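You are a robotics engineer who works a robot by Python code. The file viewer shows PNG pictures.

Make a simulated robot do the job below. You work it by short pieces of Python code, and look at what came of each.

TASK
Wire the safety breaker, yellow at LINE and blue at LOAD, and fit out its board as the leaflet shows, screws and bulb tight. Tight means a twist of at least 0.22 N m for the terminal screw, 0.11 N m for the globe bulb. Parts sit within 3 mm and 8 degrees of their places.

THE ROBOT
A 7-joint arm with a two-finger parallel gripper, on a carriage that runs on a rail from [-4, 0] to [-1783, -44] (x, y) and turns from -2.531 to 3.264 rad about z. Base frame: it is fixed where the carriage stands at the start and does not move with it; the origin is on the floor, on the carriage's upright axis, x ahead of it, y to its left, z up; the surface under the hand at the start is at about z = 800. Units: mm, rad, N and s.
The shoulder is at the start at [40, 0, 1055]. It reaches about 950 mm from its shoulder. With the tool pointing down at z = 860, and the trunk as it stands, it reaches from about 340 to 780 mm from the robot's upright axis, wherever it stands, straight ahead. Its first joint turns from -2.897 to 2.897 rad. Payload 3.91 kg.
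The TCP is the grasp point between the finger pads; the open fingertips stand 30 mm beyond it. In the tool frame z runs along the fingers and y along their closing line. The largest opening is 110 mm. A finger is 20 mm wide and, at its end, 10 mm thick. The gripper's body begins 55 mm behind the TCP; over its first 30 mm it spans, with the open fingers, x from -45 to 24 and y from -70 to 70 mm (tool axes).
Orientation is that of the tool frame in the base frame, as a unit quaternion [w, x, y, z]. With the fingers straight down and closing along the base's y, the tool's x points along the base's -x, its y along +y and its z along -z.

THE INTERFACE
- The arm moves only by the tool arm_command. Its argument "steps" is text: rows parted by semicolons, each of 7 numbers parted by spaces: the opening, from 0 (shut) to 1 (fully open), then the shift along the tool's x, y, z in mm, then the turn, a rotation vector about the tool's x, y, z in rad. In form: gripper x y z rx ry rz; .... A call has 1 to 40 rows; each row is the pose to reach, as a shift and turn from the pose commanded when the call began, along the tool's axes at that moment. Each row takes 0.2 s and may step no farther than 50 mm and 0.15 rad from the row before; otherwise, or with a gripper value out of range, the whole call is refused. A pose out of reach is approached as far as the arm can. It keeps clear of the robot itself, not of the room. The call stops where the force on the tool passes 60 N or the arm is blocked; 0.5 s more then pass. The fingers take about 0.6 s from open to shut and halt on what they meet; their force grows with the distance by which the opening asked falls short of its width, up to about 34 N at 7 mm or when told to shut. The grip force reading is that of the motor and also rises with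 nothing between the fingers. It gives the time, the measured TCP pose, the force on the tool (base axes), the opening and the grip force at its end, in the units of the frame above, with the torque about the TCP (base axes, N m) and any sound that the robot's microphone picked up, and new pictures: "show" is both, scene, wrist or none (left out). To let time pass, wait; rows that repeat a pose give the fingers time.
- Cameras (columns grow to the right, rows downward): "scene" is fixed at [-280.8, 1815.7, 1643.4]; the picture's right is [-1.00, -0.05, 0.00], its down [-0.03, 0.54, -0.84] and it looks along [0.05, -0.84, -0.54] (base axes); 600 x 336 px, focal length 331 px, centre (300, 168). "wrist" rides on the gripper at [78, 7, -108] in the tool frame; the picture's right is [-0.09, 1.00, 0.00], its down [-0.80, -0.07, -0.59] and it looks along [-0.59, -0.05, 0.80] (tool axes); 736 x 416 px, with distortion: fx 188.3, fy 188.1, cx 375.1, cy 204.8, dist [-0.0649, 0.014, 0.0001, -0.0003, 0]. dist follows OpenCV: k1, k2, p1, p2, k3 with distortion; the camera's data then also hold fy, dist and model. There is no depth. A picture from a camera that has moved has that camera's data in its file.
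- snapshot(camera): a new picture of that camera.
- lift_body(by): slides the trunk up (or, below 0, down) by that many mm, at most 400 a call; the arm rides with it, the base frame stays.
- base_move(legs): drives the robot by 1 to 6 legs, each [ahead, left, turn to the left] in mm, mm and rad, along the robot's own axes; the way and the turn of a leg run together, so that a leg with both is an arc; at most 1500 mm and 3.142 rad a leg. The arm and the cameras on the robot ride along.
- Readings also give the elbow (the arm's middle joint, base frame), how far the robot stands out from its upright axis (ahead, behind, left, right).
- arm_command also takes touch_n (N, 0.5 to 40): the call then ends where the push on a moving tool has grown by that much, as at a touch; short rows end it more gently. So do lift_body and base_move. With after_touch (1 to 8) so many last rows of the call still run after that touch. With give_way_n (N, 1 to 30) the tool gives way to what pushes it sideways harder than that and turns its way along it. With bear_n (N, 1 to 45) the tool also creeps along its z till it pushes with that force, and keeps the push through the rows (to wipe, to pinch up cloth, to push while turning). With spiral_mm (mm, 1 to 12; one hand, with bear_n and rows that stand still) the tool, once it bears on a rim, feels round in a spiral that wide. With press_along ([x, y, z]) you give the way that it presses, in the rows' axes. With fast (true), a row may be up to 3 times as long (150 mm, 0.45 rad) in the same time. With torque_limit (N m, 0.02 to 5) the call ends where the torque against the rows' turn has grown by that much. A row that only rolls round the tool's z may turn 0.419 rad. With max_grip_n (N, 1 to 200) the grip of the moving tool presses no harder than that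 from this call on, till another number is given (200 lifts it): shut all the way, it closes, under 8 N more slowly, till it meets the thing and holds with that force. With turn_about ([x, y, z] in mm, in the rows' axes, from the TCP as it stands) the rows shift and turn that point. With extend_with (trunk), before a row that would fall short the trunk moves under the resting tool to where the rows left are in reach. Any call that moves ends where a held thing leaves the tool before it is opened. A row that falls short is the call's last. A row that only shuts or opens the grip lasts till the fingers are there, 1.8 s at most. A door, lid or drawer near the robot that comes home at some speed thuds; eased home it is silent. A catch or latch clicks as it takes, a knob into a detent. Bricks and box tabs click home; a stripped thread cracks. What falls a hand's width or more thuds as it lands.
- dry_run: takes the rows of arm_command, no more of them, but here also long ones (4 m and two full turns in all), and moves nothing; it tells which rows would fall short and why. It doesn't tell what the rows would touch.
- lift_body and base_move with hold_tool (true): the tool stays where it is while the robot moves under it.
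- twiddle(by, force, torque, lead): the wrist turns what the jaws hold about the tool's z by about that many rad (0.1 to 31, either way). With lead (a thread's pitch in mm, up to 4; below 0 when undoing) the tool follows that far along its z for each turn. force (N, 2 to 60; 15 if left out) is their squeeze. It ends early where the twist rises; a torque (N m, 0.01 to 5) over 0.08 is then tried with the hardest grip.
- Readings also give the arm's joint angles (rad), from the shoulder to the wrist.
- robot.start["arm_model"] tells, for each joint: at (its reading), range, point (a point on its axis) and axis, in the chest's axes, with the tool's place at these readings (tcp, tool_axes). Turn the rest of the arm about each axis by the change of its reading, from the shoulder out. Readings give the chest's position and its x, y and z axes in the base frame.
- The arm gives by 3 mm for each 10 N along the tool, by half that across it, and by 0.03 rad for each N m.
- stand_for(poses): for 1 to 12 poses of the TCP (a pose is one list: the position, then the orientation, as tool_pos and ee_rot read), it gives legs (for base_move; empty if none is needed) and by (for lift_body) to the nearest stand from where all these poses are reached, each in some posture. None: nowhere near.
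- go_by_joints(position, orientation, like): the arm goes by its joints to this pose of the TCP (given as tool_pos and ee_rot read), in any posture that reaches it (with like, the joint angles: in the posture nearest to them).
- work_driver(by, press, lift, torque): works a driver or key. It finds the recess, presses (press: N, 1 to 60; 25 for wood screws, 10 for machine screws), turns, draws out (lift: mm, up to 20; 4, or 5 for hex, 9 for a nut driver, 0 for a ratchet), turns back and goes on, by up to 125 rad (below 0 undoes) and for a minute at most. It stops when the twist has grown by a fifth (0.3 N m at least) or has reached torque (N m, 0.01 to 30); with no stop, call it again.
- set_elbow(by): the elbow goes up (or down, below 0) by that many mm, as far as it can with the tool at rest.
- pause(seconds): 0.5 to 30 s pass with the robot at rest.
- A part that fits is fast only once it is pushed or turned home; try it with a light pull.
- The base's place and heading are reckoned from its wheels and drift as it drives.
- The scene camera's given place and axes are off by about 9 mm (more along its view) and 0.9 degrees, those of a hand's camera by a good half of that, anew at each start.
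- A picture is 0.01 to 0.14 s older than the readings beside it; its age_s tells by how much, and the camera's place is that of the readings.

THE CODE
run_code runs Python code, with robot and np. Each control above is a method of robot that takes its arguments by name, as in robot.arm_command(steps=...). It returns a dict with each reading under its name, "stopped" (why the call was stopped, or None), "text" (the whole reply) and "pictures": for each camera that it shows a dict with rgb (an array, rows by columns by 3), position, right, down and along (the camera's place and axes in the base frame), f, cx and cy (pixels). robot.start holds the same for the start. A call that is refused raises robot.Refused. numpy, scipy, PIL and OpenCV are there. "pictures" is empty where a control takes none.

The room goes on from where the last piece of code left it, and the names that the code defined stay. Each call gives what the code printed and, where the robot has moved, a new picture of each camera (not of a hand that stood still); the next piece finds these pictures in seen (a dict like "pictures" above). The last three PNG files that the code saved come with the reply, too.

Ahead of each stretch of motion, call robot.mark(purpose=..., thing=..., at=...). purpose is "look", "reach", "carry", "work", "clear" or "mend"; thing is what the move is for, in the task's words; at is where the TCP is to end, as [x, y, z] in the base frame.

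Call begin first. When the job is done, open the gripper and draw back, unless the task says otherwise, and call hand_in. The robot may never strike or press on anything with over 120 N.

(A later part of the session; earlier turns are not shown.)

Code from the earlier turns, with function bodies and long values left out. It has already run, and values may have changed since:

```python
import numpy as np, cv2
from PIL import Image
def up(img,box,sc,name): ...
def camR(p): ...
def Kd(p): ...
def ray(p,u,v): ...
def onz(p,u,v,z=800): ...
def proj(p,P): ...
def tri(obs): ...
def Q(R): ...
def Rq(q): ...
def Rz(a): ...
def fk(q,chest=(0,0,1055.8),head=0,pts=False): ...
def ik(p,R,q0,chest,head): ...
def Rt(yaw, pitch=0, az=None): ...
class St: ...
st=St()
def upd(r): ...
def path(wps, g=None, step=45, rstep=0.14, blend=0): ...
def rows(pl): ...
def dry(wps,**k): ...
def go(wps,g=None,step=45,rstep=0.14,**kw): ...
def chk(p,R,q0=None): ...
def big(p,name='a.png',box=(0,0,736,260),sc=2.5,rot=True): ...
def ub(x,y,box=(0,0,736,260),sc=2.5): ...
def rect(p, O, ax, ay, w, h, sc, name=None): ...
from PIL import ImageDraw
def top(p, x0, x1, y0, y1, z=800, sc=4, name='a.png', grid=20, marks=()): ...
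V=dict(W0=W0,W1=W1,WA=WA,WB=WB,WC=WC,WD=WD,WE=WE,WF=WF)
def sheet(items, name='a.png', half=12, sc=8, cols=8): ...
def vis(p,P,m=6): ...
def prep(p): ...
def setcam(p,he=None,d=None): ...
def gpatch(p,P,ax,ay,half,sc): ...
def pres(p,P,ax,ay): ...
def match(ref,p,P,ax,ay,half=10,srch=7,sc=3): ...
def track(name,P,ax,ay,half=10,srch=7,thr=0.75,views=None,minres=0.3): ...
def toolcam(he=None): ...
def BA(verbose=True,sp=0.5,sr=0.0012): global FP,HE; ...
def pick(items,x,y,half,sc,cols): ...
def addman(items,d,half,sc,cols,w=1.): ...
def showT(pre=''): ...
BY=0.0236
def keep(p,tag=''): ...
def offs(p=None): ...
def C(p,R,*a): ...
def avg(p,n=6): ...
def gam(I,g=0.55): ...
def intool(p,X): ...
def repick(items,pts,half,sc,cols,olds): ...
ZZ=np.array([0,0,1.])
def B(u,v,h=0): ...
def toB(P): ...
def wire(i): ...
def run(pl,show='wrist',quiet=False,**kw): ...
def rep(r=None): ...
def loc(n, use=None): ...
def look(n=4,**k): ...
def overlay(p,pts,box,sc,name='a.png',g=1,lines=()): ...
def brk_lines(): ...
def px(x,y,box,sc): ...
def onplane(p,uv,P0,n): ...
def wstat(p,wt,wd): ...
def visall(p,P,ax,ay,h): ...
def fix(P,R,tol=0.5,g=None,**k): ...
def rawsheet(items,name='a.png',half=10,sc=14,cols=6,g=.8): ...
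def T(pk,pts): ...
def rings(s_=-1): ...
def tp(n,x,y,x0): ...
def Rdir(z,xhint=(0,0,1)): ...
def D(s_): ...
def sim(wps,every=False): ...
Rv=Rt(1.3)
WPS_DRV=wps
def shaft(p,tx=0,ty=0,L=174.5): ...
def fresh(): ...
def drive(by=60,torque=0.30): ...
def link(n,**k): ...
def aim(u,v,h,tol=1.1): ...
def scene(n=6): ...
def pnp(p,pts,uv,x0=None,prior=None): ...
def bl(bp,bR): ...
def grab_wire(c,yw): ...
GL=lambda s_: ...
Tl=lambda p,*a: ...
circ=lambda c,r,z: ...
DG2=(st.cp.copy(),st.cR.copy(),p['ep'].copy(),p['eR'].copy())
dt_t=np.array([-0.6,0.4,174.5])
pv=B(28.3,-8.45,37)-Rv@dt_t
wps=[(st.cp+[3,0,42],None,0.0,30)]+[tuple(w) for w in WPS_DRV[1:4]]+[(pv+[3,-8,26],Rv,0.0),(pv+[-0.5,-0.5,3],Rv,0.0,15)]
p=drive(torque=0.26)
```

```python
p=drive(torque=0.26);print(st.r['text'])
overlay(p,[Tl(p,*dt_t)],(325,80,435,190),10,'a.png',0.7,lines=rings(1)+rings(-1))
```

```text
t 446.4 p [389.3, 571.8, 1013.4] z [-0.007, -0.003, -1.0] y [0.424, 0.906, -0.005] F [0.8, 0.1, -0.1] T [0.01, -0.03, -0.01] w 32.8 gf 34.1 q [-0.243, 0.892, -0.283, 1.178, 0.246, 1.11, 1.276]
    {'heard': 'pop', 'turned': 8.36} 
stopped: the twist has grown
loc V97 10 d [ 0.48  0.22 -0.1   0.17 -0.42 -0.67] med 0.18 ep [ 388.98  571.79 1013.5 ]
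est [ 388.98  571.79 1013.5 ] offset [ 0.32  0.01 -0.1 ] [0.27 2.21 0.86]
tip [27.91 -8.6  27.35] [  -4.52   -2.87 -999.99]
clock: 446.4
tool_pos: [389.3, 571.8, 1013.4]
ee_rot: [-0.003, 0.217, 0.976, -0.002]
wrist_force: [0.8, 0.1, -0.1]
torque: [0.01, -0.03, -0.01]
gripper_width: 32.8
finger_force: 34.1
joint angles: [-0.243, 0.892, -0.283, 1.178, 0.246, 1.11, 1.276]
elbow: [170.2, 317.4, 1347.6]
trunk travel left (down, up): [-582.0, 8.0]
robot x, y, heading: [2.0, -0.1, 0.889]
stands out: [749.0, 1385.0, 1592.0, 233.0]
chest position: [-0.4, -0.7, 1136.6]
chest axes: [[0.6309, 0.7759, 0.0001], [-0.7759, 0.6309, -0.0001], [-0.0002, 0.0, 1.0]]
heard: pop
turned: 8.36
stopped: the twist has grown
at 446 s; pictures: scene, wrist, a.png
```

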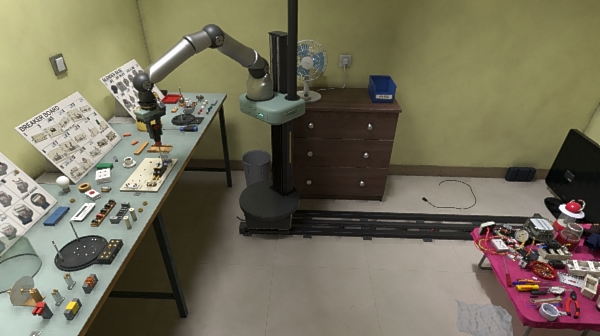

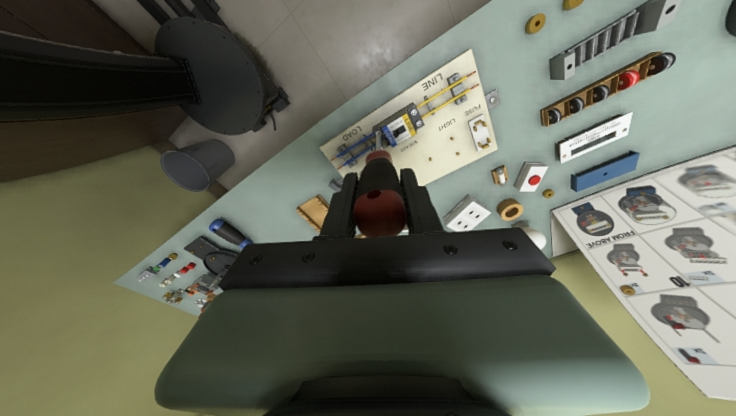

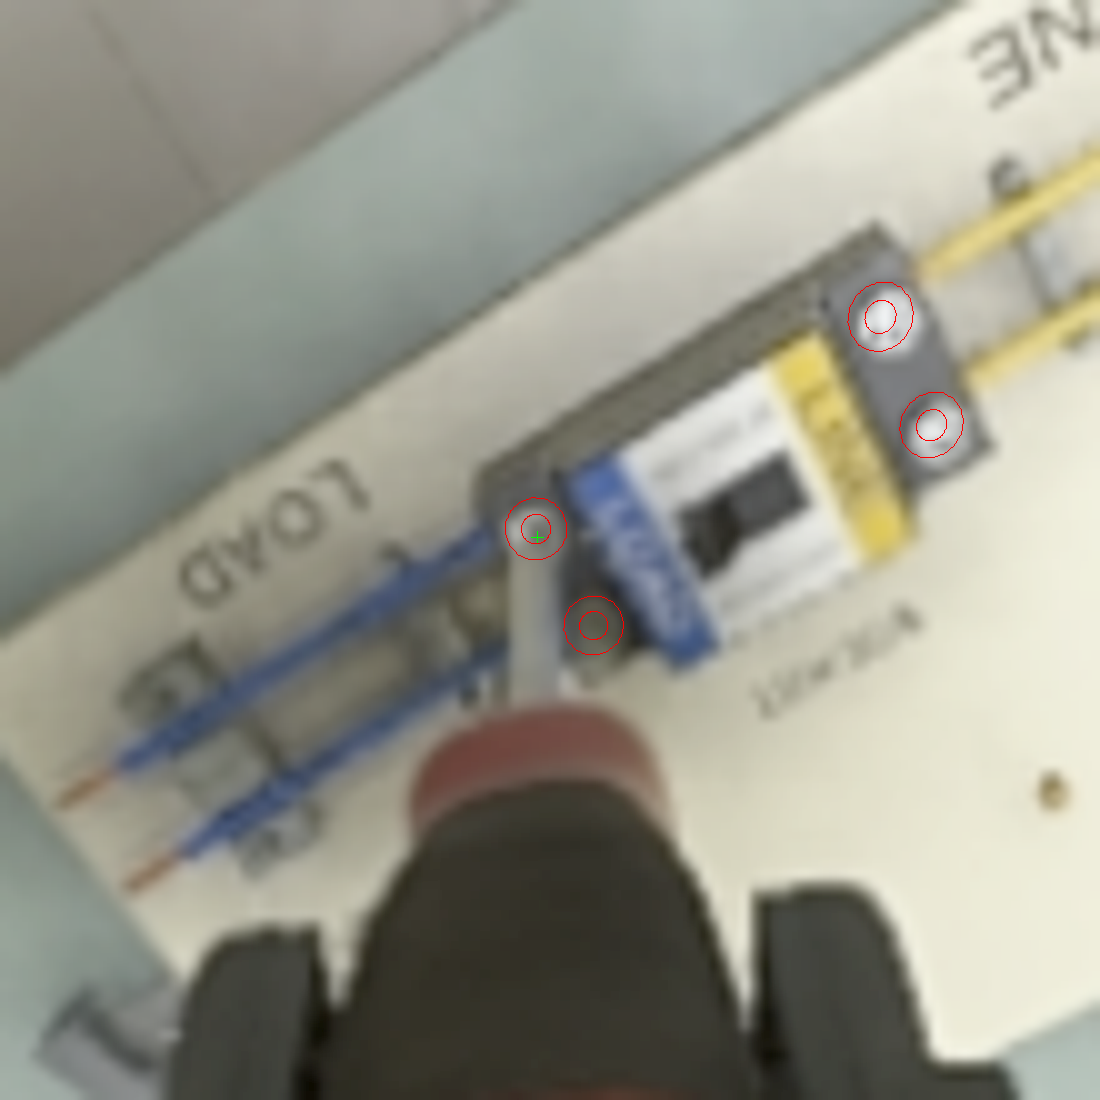

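```python
pv=B(28.3,8.55,36.5)-st.cR@dt_t
robot.mark(purpose='carry',thing='screwdriver',at=pv.tolist())
Rc=Rdir((0,0,-1),st.cR[:,0]);pv=B(28.3,8.55,36.5)-Rc@dt_t
r=go([(st.cp+9*ZZ,None,0.0,3),C(pv,Rc,0.0,8)],touch_n=3);p=look();print(r['stopped'])
print('tip',toB(Tl(p,*dt_t)),p['eR'][:,2]*1000)
overlay(p,[Tl(p,*dt_t),B(28.3,8.55,30)],(325,80,435,190),10,'a.png',0.6,lines=rings(1)+rings(-1))
```

```text
t 448.0 p [406.2, 572.4, 1022.4] z [-0.007, -0.003, -1.0] y [0.425, 0.905, -0.005] F [-1.5, 1.0, -0.9] T [-0.02, 0.01, 0.03] w 32.8 gf 34.0 q [-0.213, 0.915, -0.283, 1.107, 0.246, 1.157, 1.264]
loc V98 13 d [ 0.4  -0.05  0.02 -0.27 -0.3  -0.63] med 0.16 ep [ 406.62  572.51 1022.9 ]
est [ 406.62  572.51 1022.9 ] offset [-0.95 -1.2  -0.35] [ 2.97 -2.64  2.91]
None
tip [27.57  8.99 36.75] [  -4.85   -2.69 -999.98]
at 448 s; pictures: scene, wrist, a.png
```

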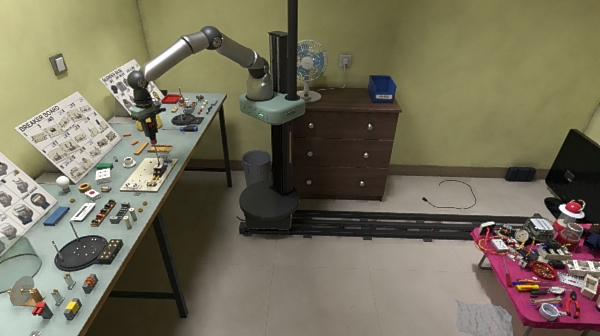

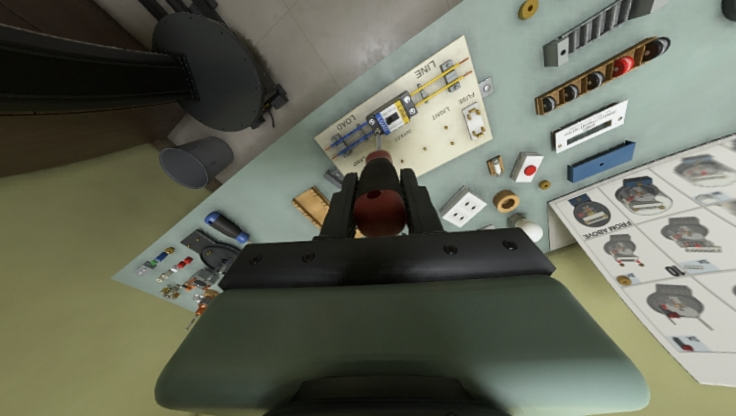

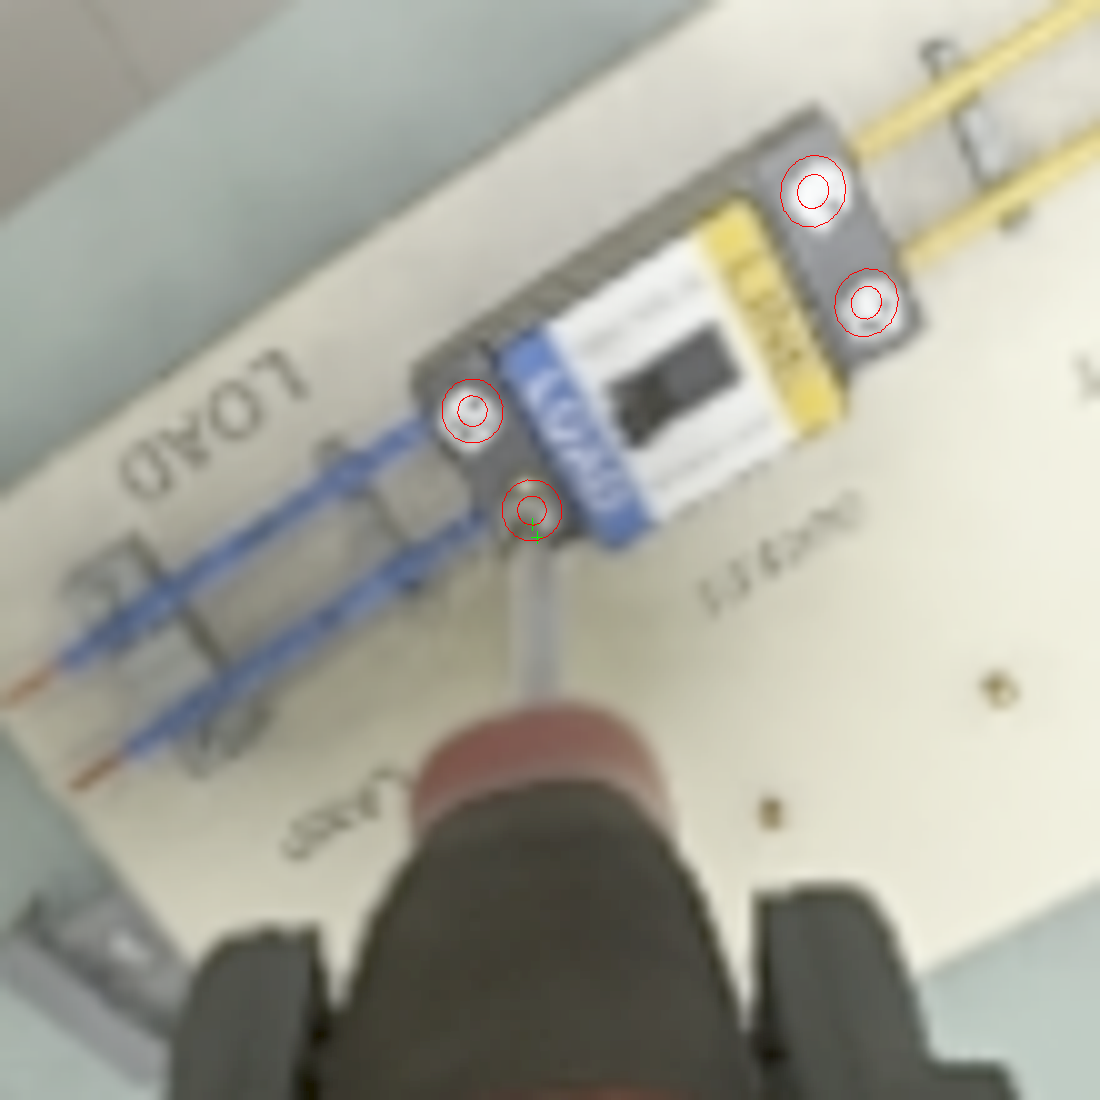

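```python
robot.mark(purpose='work',thing='terminal screw',at=(pv-[0,0,12]).tolist())
p=drive(torque=0.26)
overlay(p,[Tl(p,*dt_t)],(315,70,445,190),9,'a.png',0.7,lines=rings(1)+rings(-1))
```

```text
t 505.2 p [404.1, 571.0, 1020.1] z [0.001, 0.001, -1.0] y [0.996, -0.09, 0.001] F [-0.2, 0.6, -0.3] T [0.0, -0.02, -0.02] w 31.2 gf 33.9 q [-0.346, 0.949, -0.543, 1.134, 0.475, 1.175, 2.361]
    {'turned': 18.291} 
stopped: None
loc V99 36 d [ 0.67 -0.63 -0.08  0.53 -0.21  0.14] med 0.1 ep [ 404.98  570.31 1019.71]
est [ 404.98  570.31 1019.71] offset [-0.88  0.69  0.39] [-0.85 -0.98 -0.95]
tip [29.63  7.86 33.56] [    0.49     2.2  -1000.  ]
at 505 s; pictures: scene, wrist, a.png
```

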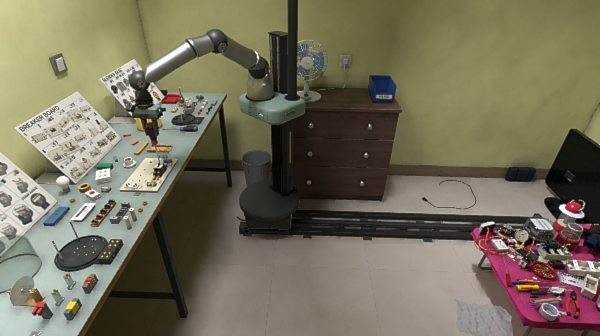

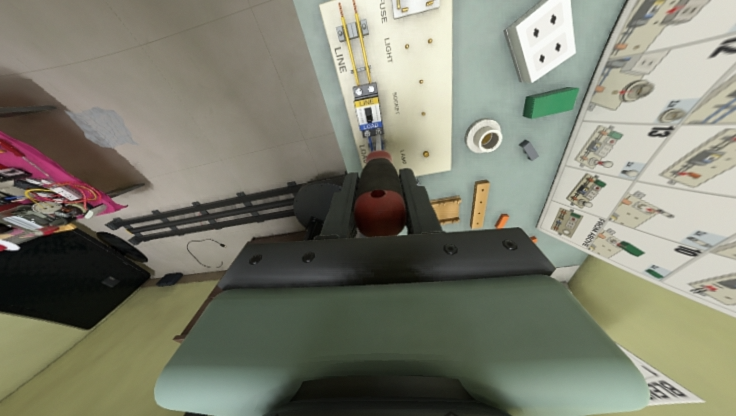

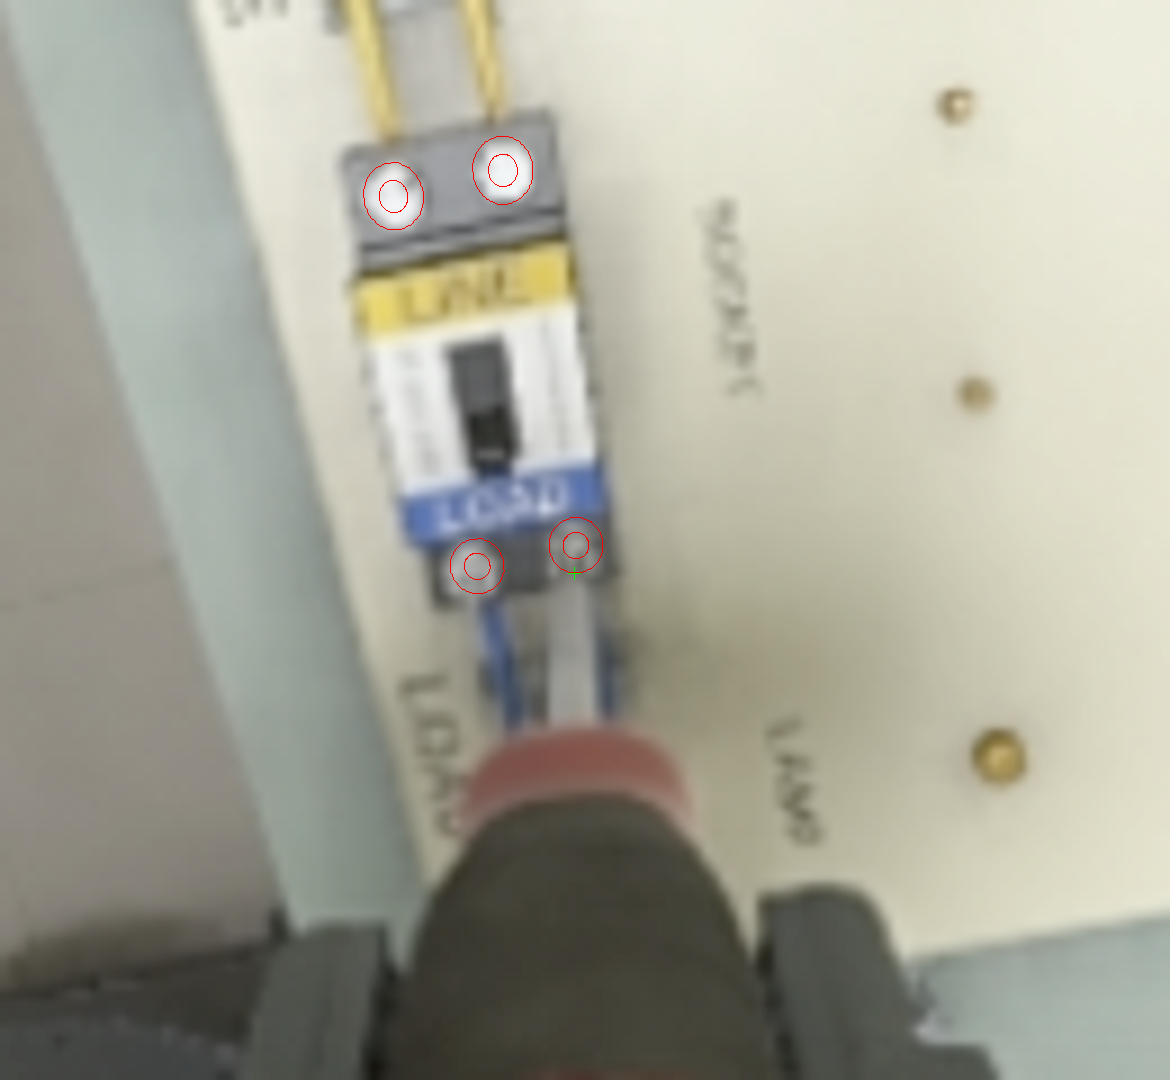

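```python
p=drive(torque=0.26)
overlay(p,[Tl(p,*dt_t)],(315,70,445,190),9,'a.png',0.7,lines=rings(1)+rings(-1))
```

```text
t 525.6 p [405.2, 570.4, 1014.0] z [-0.001, 0.002, -1.0] y [-0.739, 0.674, 0.002] F [-0.2, 0.4, -0.9] T [0.0, -0.03, 0.01] w 31.2 gf 34.3 q [-0.084, 0.901, -0.03, 1.129, 0.028, 1.112, 0.11]
    {'turned': 7.051} 
stopped: the twist has grown
loc V100 31 d [-0.01  0.38  0.25  0.4   0.24 -0.14] med 0.15 ep [ 405.29  571.   1013.51]
est [ 405.29  571.   1013.51] offset [-0.09 -0.6   0.49] [-0.28 -0.68  0.35]
tip [27.61  7.64 27.36] [   -1.49     2.11 -1000.  ]
at 526 s; pictures: scene, wrist, a.png
```

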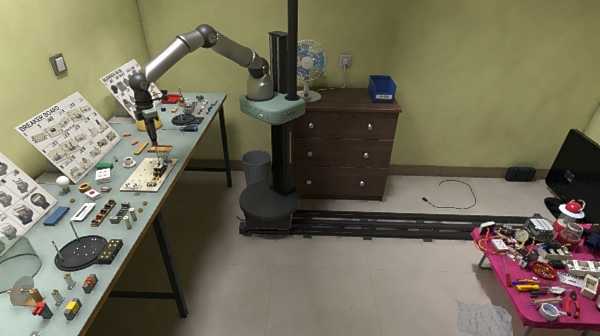

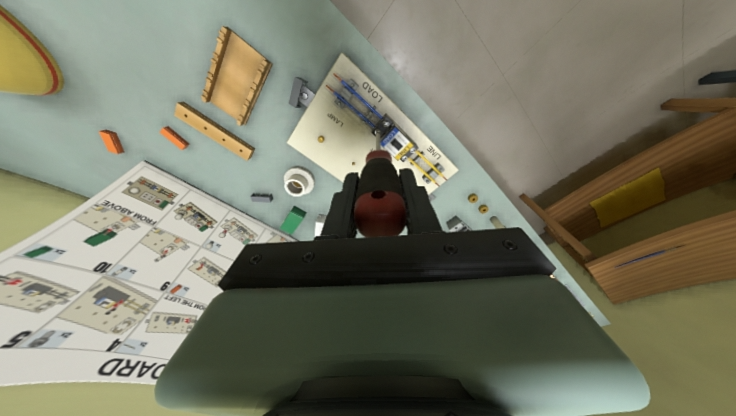

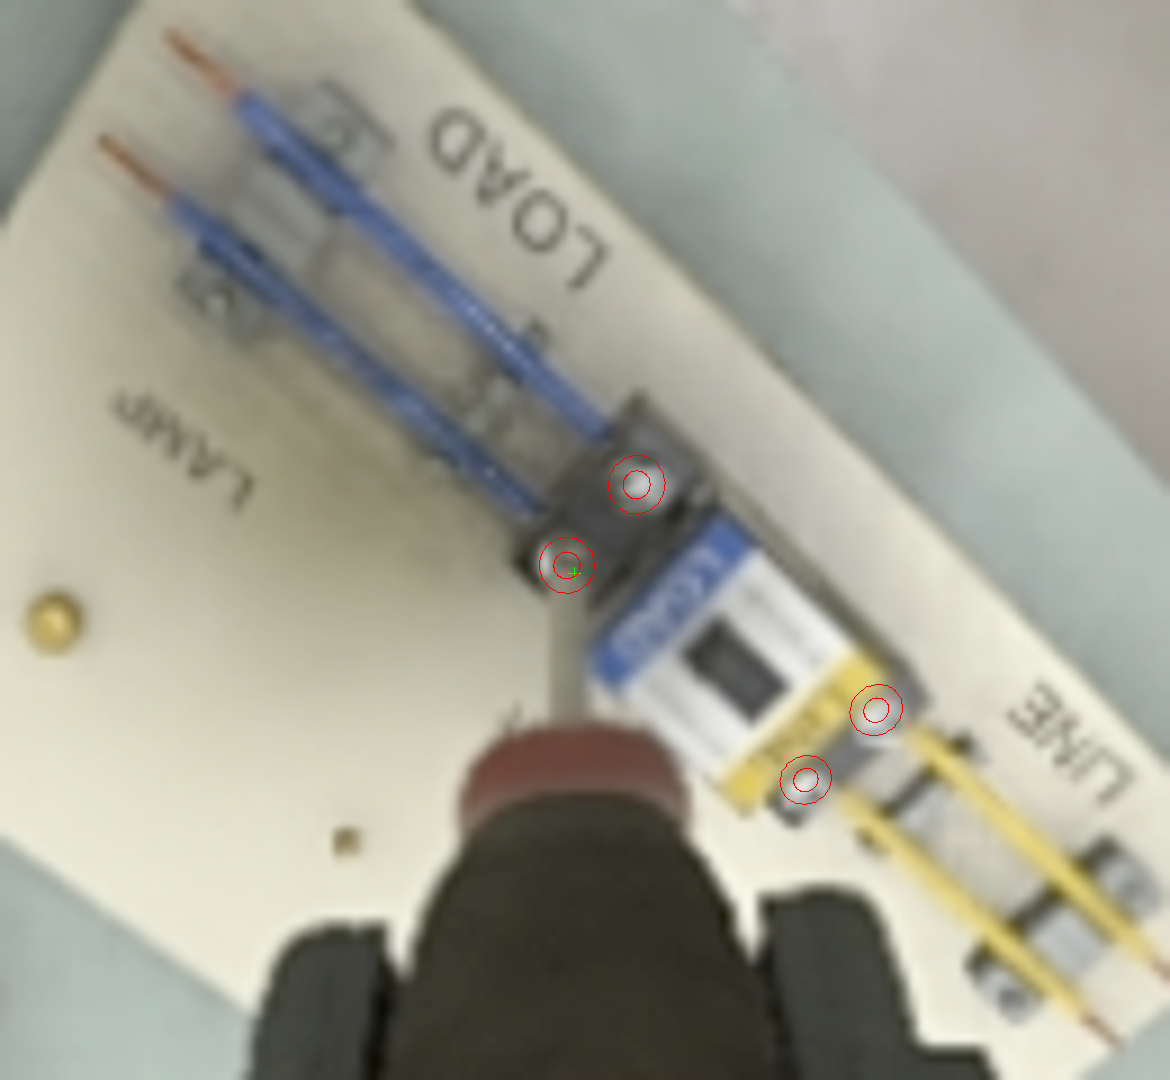

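```python
top(V['V98'],520,820,560,900,800,3.2,'a.png')
top(V['V97'],520,820,560,900,800,3.2,'b.png')
best=[]
X=np.array([742,750,830.])
for k,v in V.items():
    d=X-v['position'];z=d@v['along'];uv=proj(v,X)
    if z>0.35*np.linalg.norm(d) and 10<uv[0]<726 and 10<uv[1]<400 and not(170<uv[0]<620 and uv[1]>250): best.append((k,uv.round(0).tolist(),round(np.linalg.norm(d)),round(z)))
print(best)
from scipy.spatial.transform import Rotation as Rot
def quat(R):
    x,y,z,w=Rot.from_matrix(R).as_quat();return [w,x,y,z]
Rh=Rdir((np.cos(.79),np.sin(.79),-0.1))
for r_ in(960,985,1000,1030):
    print(r_,robot.stand_for(poses=[[r_*np.cos(.79),r_*np.sin(.79),850]+quat(Rh)])['text'].replace('\n','; '))
```

```text
[('W0', [599.0, 227.0], 785, 483), ('WA', [466.0, 219.0], 445, 398), ('WB', [606.0, 61.0], 384, 207), ('WD', [663.0, 117.0], 419, 211), ('WH', [157.0, 280.0], 441, 267), ('WI', [148.0, 288.0], 435, 255), ('V2', [127.0, 226.0], 405, 232), ('V3', [122.0, 235.0], 402, 227), ('V4', [121.0, 236.0], 402, 226), ('V5', [123.0, 237.0], 402, 228), ('V6', [134.0, 238.0], 408, 238), ('V7', [137.0, 192.0], 410, 243), ('V11', [114.0, 226.0], 419, 232), ('V12', [107.0, 235.0], 417, 226), ('V13', [115.0, 236.0], 419, 232), ('V14', [123.0, 237.0], 422, 239), ('V15', [153.0, 205.0], 434, 270), ('V20', [141.0, 260.0], 434, 255), ('V21', [133.0, 266.0], 431, 247), ('V22', [132.0, 267.0], 431, 246), ('V23', [48.0, 202.0], 377, 180), ('V24', [48.0, 222.0], 373, 178), ('V32', [204.0, 129.0], 725, 500), ('V33', [195.0, 115.0], 725, 478), ('V34', [196.0, 113.0], 723, 478), ('V35', [196.0, 113.0], 723, 478), ('V36', [256.0, 234.0], 527, 439), ('V37', [253.0, 239.0], 520, 427), ('V38', [254.0, 239.0], 520, 428), ('V39', [652.0, 75.0], 473, 235), ('V40', [519.0, 230.0], 513, 399), ('V41', [259.0, 234.0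], 512, 429), ('V42', [259.0, 236.0], 509, 426), ('V43', [260.0, 236.0], 508, 426), ('V44', [674.0, 12.0], 453, 205), ('V45', [652.0, 55.0], 454, 221), ('V46', [199.0, 121.0], 727, 490), ('V47', [197.0, 114.0], 723, 480), ('V48', [208.0, 131.0], 727, 508), ('V50', [234.0, 248.0], 483, 375), ('V51', [234.0, 248.0], 482, 374), ('V52', [155.0, 281.0], 438, 263), ('V53', [148.0, 288.0], 435, 255), ('V54', [113.0, 198.0], 401, 223), ('V55', [70.0, 217.0], 384, 192), ('V56', [68.0, 218.0], 383, 190), ('V64', [221.0, 235.0], 496, 374), ('V71', [212.0, 235.0], 508, 373), ('V91', [206.0, 130.0], 727, 504), ('V92', [196.0, 115.0], 721, 478), ('V93', [196.0, 115.0], 721, 478), ('V97', [526.0, 234.0], 530, 403), ('V98', [523.0, 226.0], 521, 402)]
960 legs: None; by: None
985 legs: None; by: None
1000 legs: None; by: None
1030 legs: None; by: None
at 526 s; pictures: scene, wrist, a.png, b.png
```

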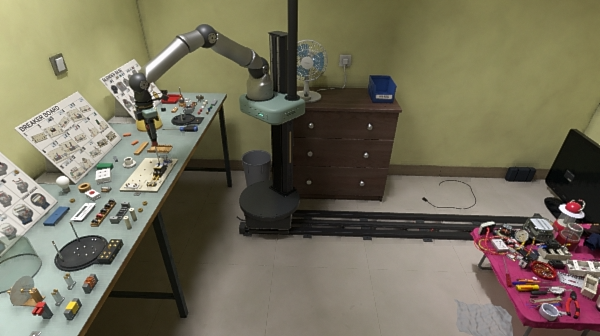

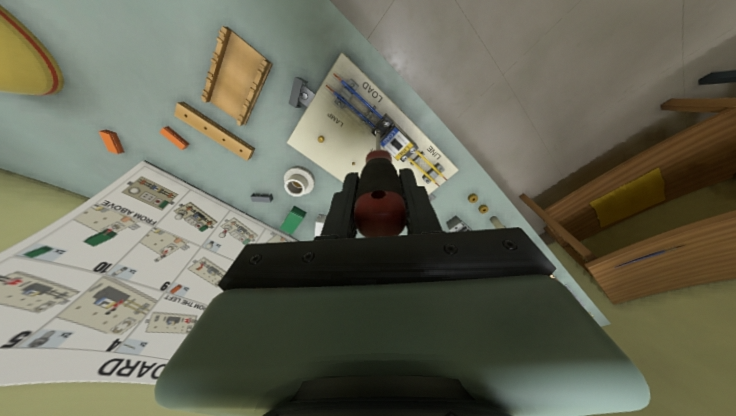

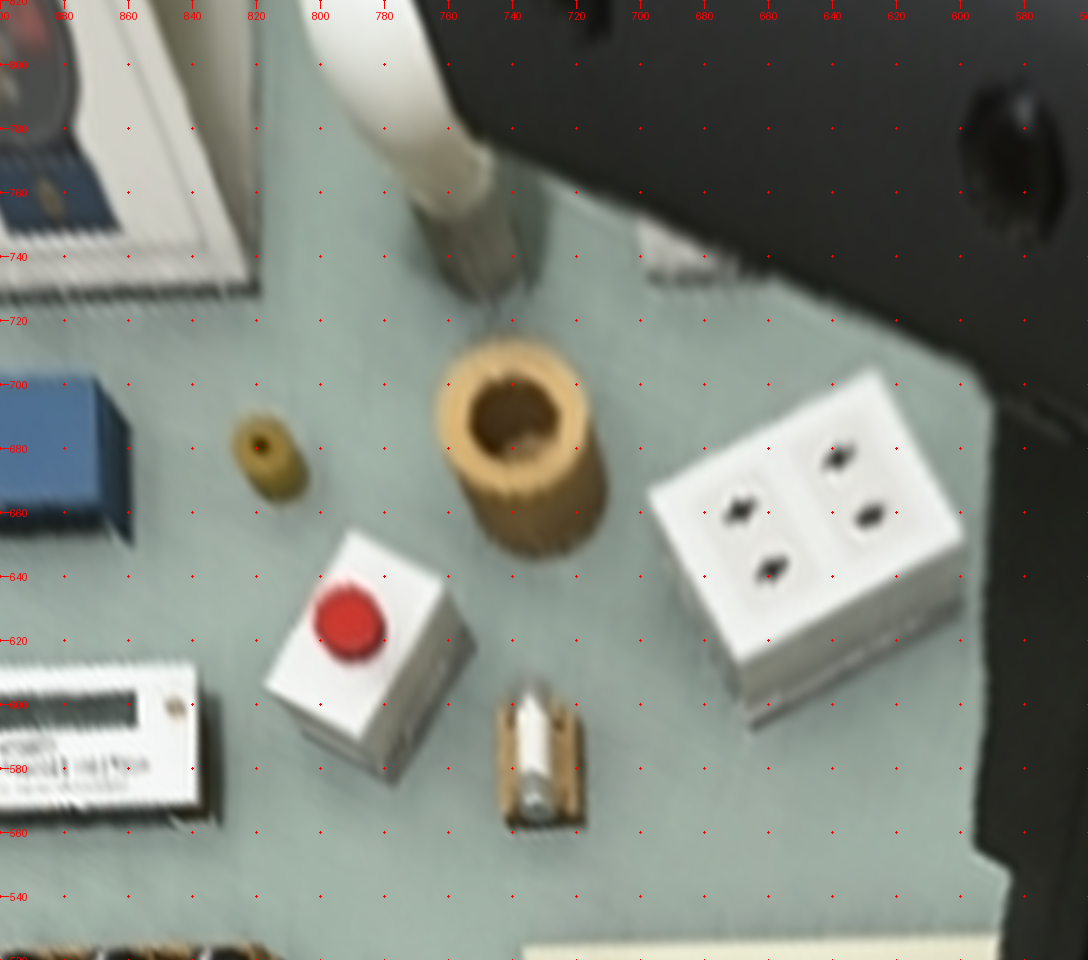

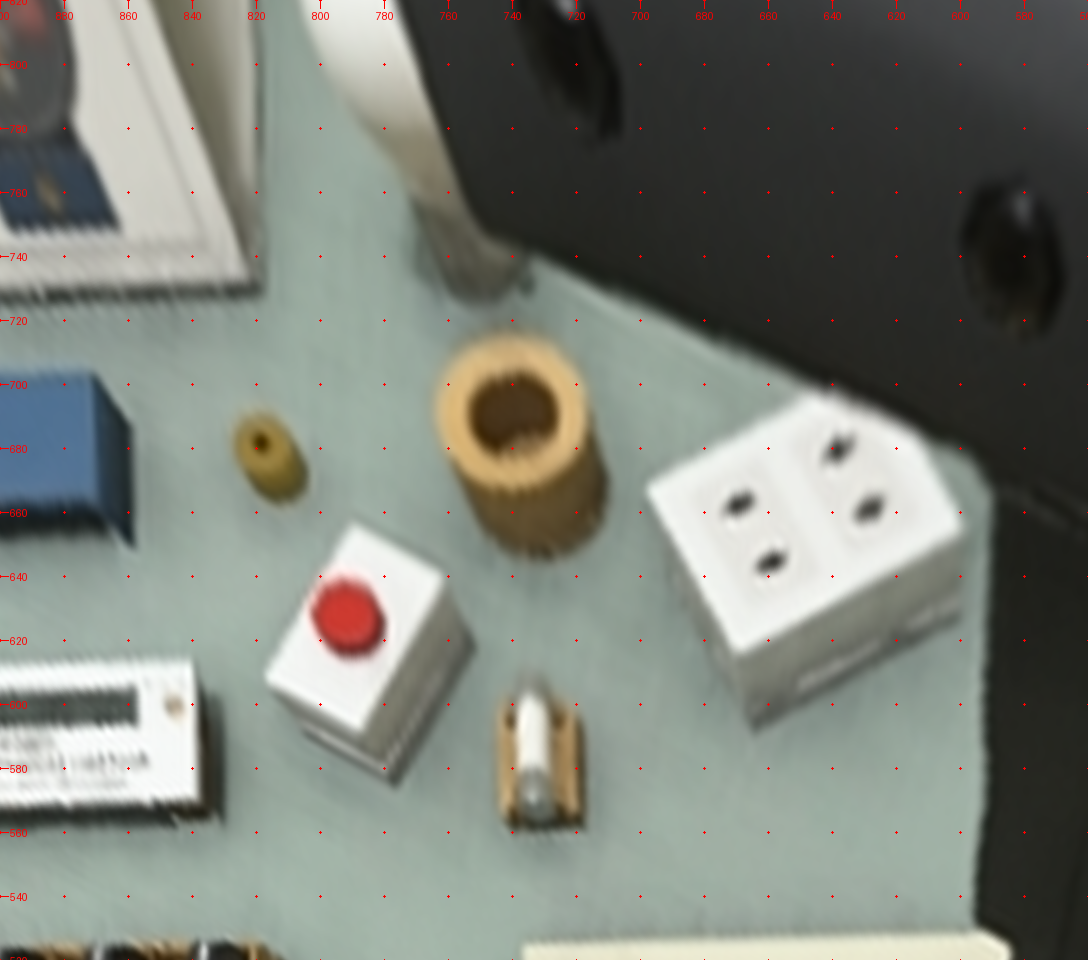

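```python
def views(X,maxd=520,mincos=0.3):
    out=[]
    for k,v in V.items():
        d=np.array(X,float)-v['position'];z=d@v['along'];n=np.linalg.norm(d)
        if z<mincos*n or n>maxd: continue
        uv=proj(v,np.array(X,float))
        if not(8<uv[0]<728 and 8<uv[1]<408): continue
        lim=np.interp(uv[0],[150,160,215,245,330,430,530,555,600,650,660],[420,380,285,240,232,228,222,262,315,400,420])
        if uv[1]>lim-6 or(335<uv[0]<432 and uv[1]>165): continue
        out.append((k,round(n),round(z),round(np.degrees(np.arctan2(-d[1],-d[0]))),round(np.degrees(np.arcsin(-d[2]/n)))))
    return out
def vcam(p,X,half=35,n=420,g=0.8,lines=(),pts=()):
    # a straight look at X from the picture's camera place, z up
    X=np.array(X,float);d=X-p['position'];d/=np.linalg.norm(d);r=np.cross(d,[0,0,1.]);r/=np.linalg.norm(r);dn=np.cross(d,r);sc=n/(2*half)
    I=gam(Image.fromarray(rect(p,X-half*r-half*dn,r,dn,2*half,2*half,sc)),g).resize((n,n));D=ImageDraw.Draw(I);o=p['position'];L0=np.linalg.norm(X-o)
    def f(P):
        e=np.array(P,float)-o;e=e*L0/(e@d);return ((e@r+half)*sc,(e@dn+half)*sc)
    for L in lines: D.line([f(a) for a in L],fill='red')
    for P in pts:
        u,v=f(P);D.line([(u-4,v),(u+4,v)],fill='lime');D.line([(u,v-4),(u,v+4)],fill='lime')
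    D.text((3,3),p.get('name',''),fill='yellow');I.info['f']=(X,r,dn,half,sc);return I
VS={}
def vsheet(keys,X,half=35,n=420,cols=3,name='a.png',**k):
    ims=[vcam(dict(V[q],name=q),X,half,n,**k) for q in keys];S=Image.new('RGB',(n*cols,n*((len(ims)+cols-1)//cols)))
    for i,I in enumerate(ims): S.paste(I,(i%cols*n,i//cols*n))
    S.save(name);VS[name]=(keys,[I.info['f'] for I in ims],n,cols)
def vpx(name,x,y):
    keys,fs,n,cols=VS[name];i=int(y//n)*cols+int(x//n);X,r,dn,half,sc=fs[i];p=V[keys[i]]
    P=X+r*((x%n)/sc-half)+dn*((y%n)/sc-half);uv=proj(p,P);return (p,uv[0],uv[1])
XF=(582,731,812)
print(views(XF))
```

```text
[('WA', 346, 280, -129, 41), ('V2', 278, 218, -135, 23), ('V3', 273, 212, -135, 21), ('V4', 273, 212, -135, 21), ('V5', 273, 213, -135, 21), ('V6', 281, 223, -133, 20), ('V7', 293, 231, -141, 38), ('V11', 289, 218, -137, 22), ('V12', 285, 212, -137, 20), ('V13', 288, 217, -137, 20), ('V14', 292, 224, -135, 19), ('V15', 317, 257, -135, 32), ('V21', 309, 243, -139, 32), ('V22', 309, 242, -139, 32), ('V23', 244, 167, -147, 30), ('V24', 237, 165, -145, 26), ('V36', 432, 408, -141, 50), ('V37', 422, 398, -142, 49), ('V38', 423, 399, -141, 49), ('V39', 377, 251, -172, 57), ('V40', 405, 347, -167, 50), ('V41', 419, 399, -140, 50), ('V42', 415, 396, -139, 50), ('V43', 415, 396, -139, 50), ('V44', 364, 235, -171, 60), ('V45', 361, 241, -171, 59), ('V54', 278, 210, -143, 35), ('V55', 250, 178, -144, 27), ('V56', 250, 178, -144, 27), ('V64', 395, 359, -119, 21), ('V71', 403, 359, -121, 21), ('V72', 397, 214, -90, 20), ('V73', 391, 205, -90, 18), ('V74', 395, 217, -90, 21), ('V94', 453, 435, -133, 45), ('V95', 450, 431, -133, 45), ('V97', 422, 343, -155, 47), ('V98', 418, 342, -153, 50)]
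at 526 s; pictures: none, as the robot has not moved
```

```python
vsheet(['V24','V23','V55','V44','V45','V39','V73','V72','V98'],XF,35,420,3,'a.png')
XB=(738,748,835)
print(views(XB,560))
```

```text
[('WB', 379, 201, -113, 33), ('WD', 413, 205, -118, 28), ('WH', 436, 261, -147, 19), ('WI', 429, 249, -147, 17), ('V2', 399, 228, -150, 13), ('V3', 396, 223, -149, 11), ('V4', 396, 222, -149, 11), ('V5', 397, 223, -149, 11), ('V6', 403, 234, -148, 10), ('V7', 404, 238, -154, 23), ('V11', 414, 228, -151, 12), ('V12', 411, 222, -151, 10), ('V13', 414, 228, -150, 10), ('V14', 417, 235, -149, 10), ('V15', 428, 265, -149, 20), ('V20', 429, 250, -152, 21), ('V21', 425, 241, -152, 19), ('V22', 425, 240, -152, 19), ('V23', 372, 176, -159, 16), ('V24', 368, 173, -157, 13), ('V39', 467, 232, -173, 39), ('V44', 446, 202, -172, 41), ('V45', 447, 218, -172, 40), ('V50', 477, 368, -152, 15), ('V51', 476, 368, -152, 15), ('V52', 432, 258, -147, 18), ('V53', 430, 250, -147, 17), ('V54', 395, 218, -155, 20), ('V55', 378, 187, -156, 14), ('V56', 378, 186, -156, 14), ('V60', 492, 367, -133, 10), ('V61', 490, 361, -133, 9), ('V62', 481, 350, -134, 9), ('V63', 481, 350, -134, 9), ('V64', 491, 370, -135, 14), ('V68', 503, 367, -134, 10), ('V69', 502, 360, -135, 9), ('V70', 493, 348, -136, 9), ('V71', 502, 369, -136, 14), ('V75', 456, 310, -141, 18), ('V76', 454, 305, -140, 17), ('V77', 455, 305, -140, 17), ('V78', 452, 299, -140, 16), ('V79', 467, 329, -140, 20)]
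at 526 s; pictures: a.png
```

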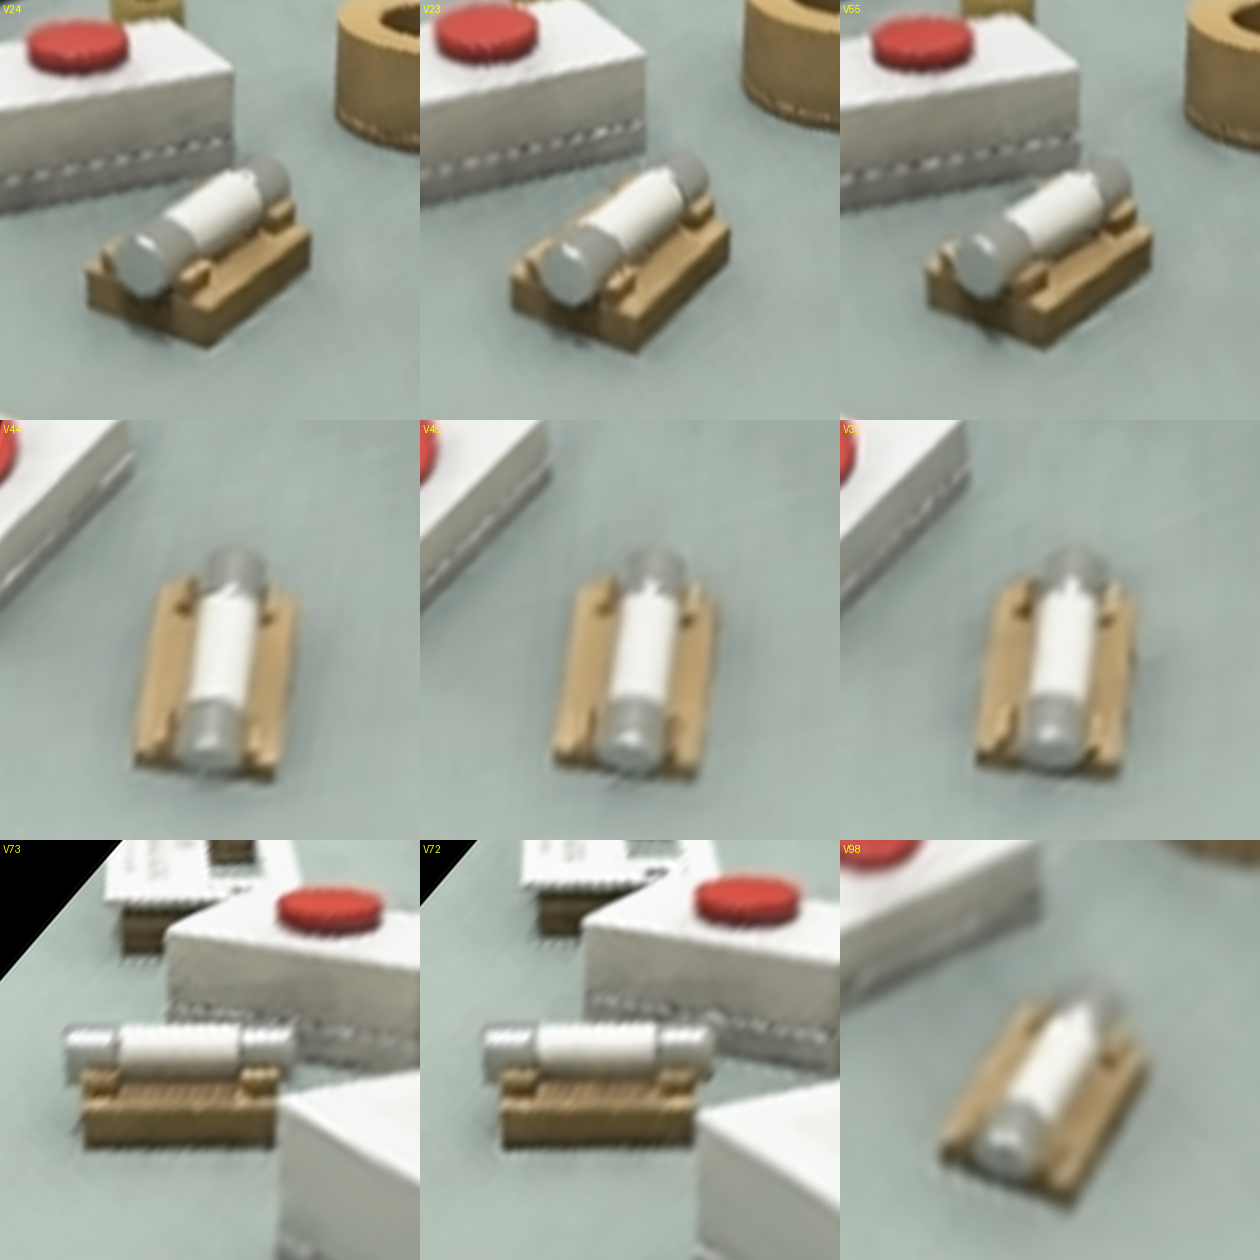

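```python
robot.mark(purpose='carry',thing='screwdriver',at=DG2[0].tolist())
r=go([(st.cp+8*ZZ,None,0.0,4)],touch_n=3,quiet=True,show='none');print(r['stopped'])
wps=[(st.cp+[2,-8,20],Rt(0.95),0.0)]+[tuple(w) for w in WPS_DRV[3:0:-1]]+[(DG2[0]+[3,0,42],DG2[1],0.0),(DG2[0]+[0,0,8],DG2[1],0.0,20)]
sim(wps)
go(wps);p=look()
print(p['ep']-DG2[2],Tl(p,*dt_t))
```

```text
None
[ 407.2  562.4 1042. ] [-0.06  0.85 -0.01  1.14  0.    1.15 -0.  ] 0.0
[ 425.  500. 1050.] [-0.15  0.68 -0.05  1.49 -0.52  0.91 -0.59] 0.0
[ 430.  400. 1000.] [-0.46  0.67 -0.4   2.03 -1.52  0.61 -0.16] 0.0
[420. 275. 925.] [-0.46  1.04 -0.46  2.37 -2.26  1.16  0.47] 0.0
[383.68 216.97 858.12] [-0.46  1.42 -0.38  2.37 -2.15  1.49  0.72] 0.0
[380.68 216.97 824.12] [-0.45  1.5  -0.34  2.29 -2.11  1.51  0.72] 0.0
worst 0.0 rows 25
t 531.8 p [382.5, 217.4, 823.5] z [0.991, 0.123, -0.055] y [0.123, -0.992, 0.004] F [-0.3, 0.5, -0.7] T [-0.03, 0.11, 0.01] w 31.2 gf 33.7 q [-0.525, 1.532, -0.389, 2.29, -2.084, 1.429, 0.761]
loc V101 7 d [ 0.08 -0.41 -0.35  0.25  1.01 -1.11] med 0.59 ep [382.05 216.14 823.67]
est [382.05 216.14 823.67] offset [-1.37  0.83  0.45] [ 1.69 -4.36  2.08]
[ 1.43 -1.69  8.33] [554.99 236.9  813.21]
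at 532 s; pictures: scene, wrist
```

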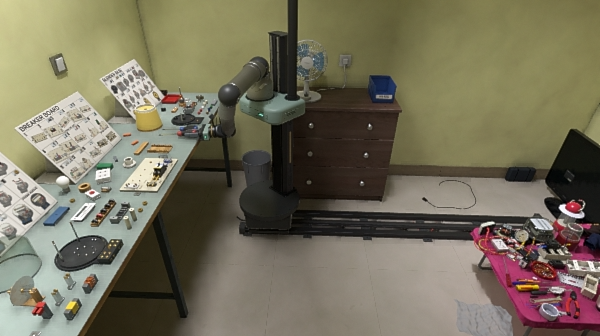

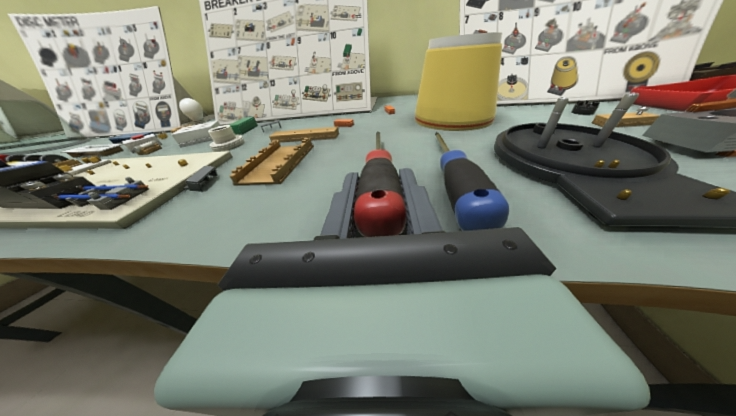

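```python
r=go([(st.cp+[-0.7,0.5,-11],None,0.0,3)],touch_n=3);p=look();print(r['stopped'])
DG3=(p['ep'].copy(),p['eR'].copy())
robot.mark(purpose='clear',thing='screwdriver',at=(st.cp+[0,0,45]).tolist())
go([(st.cp,None,0.38),(st.cp+[0,0,15],None,0.38,15),(st.cp+[3,0,45],None,0.38)]);p=look()
overlay(p,[DG3[0]+DG3[1]@dt_t,DG3[0]],(250,40,500,260),4,'a.png',0.8)
```

```text
t 533.4 p [381.0, 218.7, 815.4] z [0.991, 0.123, -0.055] y [0.123, -0.992, 0.004] F [-0.5, 0.3, 1.0] T [0.0, 0.07, -0.01] w 31.2 gf 34.2 q [-0.525, 1.55, -0.379, 2.265, -2.072, 1.431, 0.752]
    {'stopped in row 4': "the force on the tool changed by as much as was asked; the commanded pose now lies on the row's line, as far along as the tool got"} 
loc V102 9 d [ 0.1  -0.47 -0.61  0.16  1.79 -1.32] med 0.45 ep [380.4  218.43 815.23]
est [380.4  218.43 815.23] offset [-0.28 -1.06  0.16] [ 1.96 -4.65  3.13]
stopped in row 4: the force on the tool changed by as much as was asked; the commanded pose now lies on the row's line, as far along as the tool got
t 534.6 p [383.7, 218.8, 860.7] z [0.991, 0.124, -0.058] y [0.124, -0.992, 0.005] F [0.0, -0.4, -0.2] T [-0.01, -0.04, 0.01] w 41.4 gf 0.0 q [-0.541, 1.44, -0.429, 2.375, -2.128, 1.415, 0.763]
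loc V103 2 d [-0.63 -0.41 -0.83 -0.81  0.31  0.09] med 0.81 ep [382.99 218.45 860.41]
est [382.99 218.45 860.41] offset [ 0.14 -1.08 -0.01] [ 4.02 -7.08 -0.35]
at 535 s; pictures: scene, wrist, a.png
```

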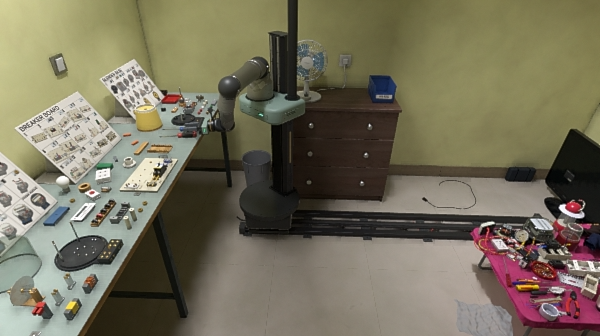

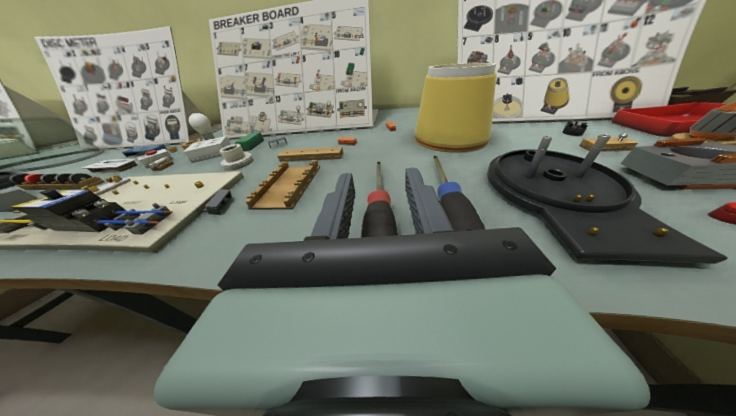

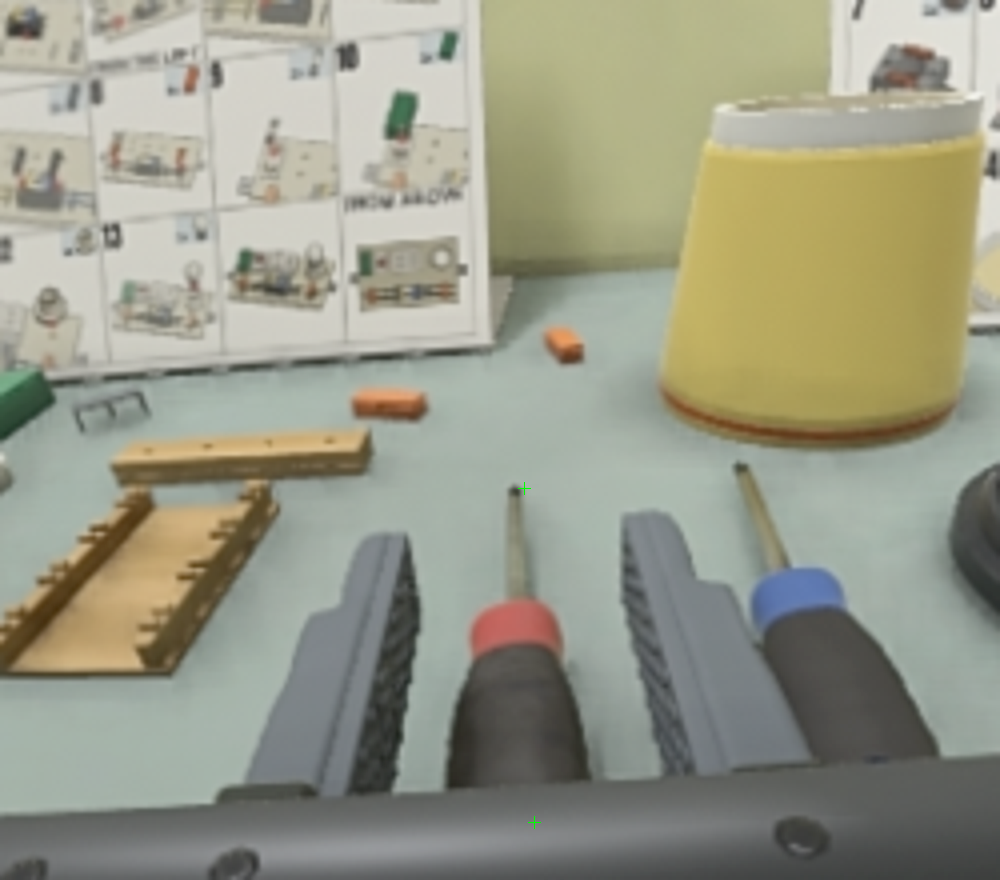

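```python
Rb=Rt(np.pi/2+BY);pb=B(0,0,44)
robot.mark(purpose='mend',thing='breaker',at=pb.tolist())
st.op=np.array([-0.6,0,0.5]);st.oR=np.eye(3)
wps=[(WPS_DRV[1][0],WPS_DRV[1][1],0.42),((430,400,975),WPS_DRV[2][1],0.42),((415,520,960),Rt(1.9,0.42,az=-.3),0.42),C(pb+[0,-6,62],Rb,0.42),C(pb+[0,0,36],Rb,0.42,20)]
sim(wps)
go(wps);p=look()
print(intool(p,pb))
overlay(p,[B(122.5,8.5,10.15),B(122.5,-8.5,10.15)],(290,0,470,240),5,'a.png',0.7,lines=rings(1)+brk_lines()[-1:]+GL(1))
```

```text
[420. 275. 925.] [-0.54  1.08 -0.53  2.37 -2.25  1.09  0.53] 0.0
[430. 400. 975.] [-0.48  0.74 -0.42  2.03 -1.56  0.58 -0.07] 0.0
[415. 520. 960.] [-0.11  0.84  0.05  1.47 -0.62  0.83 -0.45] 0.0
[396.25 593.5  918.15] [ 0.03  1.08  0.27  1.07 -0.28  1.02 -0.46] 0.0
[396.25 599.5  892.15] [ 0.02  1.14  0.26  1.03 -0.28  1.   -0.46] 0.0
worst 0.0 rows 21
t 539.3 p [395.6, 602.3, 890.0] z [0.0, -0.006, -1.0] y [-1.0, -0.025, 0.0] F [0.7, 0.6, -0.1] T [-0.02, 0.03, -0.02] w 46.7 gf 0.0 q [-0.014, 1.14, 0.195, 1.025, -0.215, 0.998, -0.494]
loc V104 17 d [-0.87 -0.43  0.95 -0.18  0.17  0.72] med 0.12 ep [394.93 601.04 891.5 ]
est [394.93 601.04 891.5 ] offset [ 1.32 -1.54  0.65] [ 4.24 -1.04 -2.45]
[ 1.44 -1.92 35.85]
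at 539 s; pictures: scene, wrist, a.png
```

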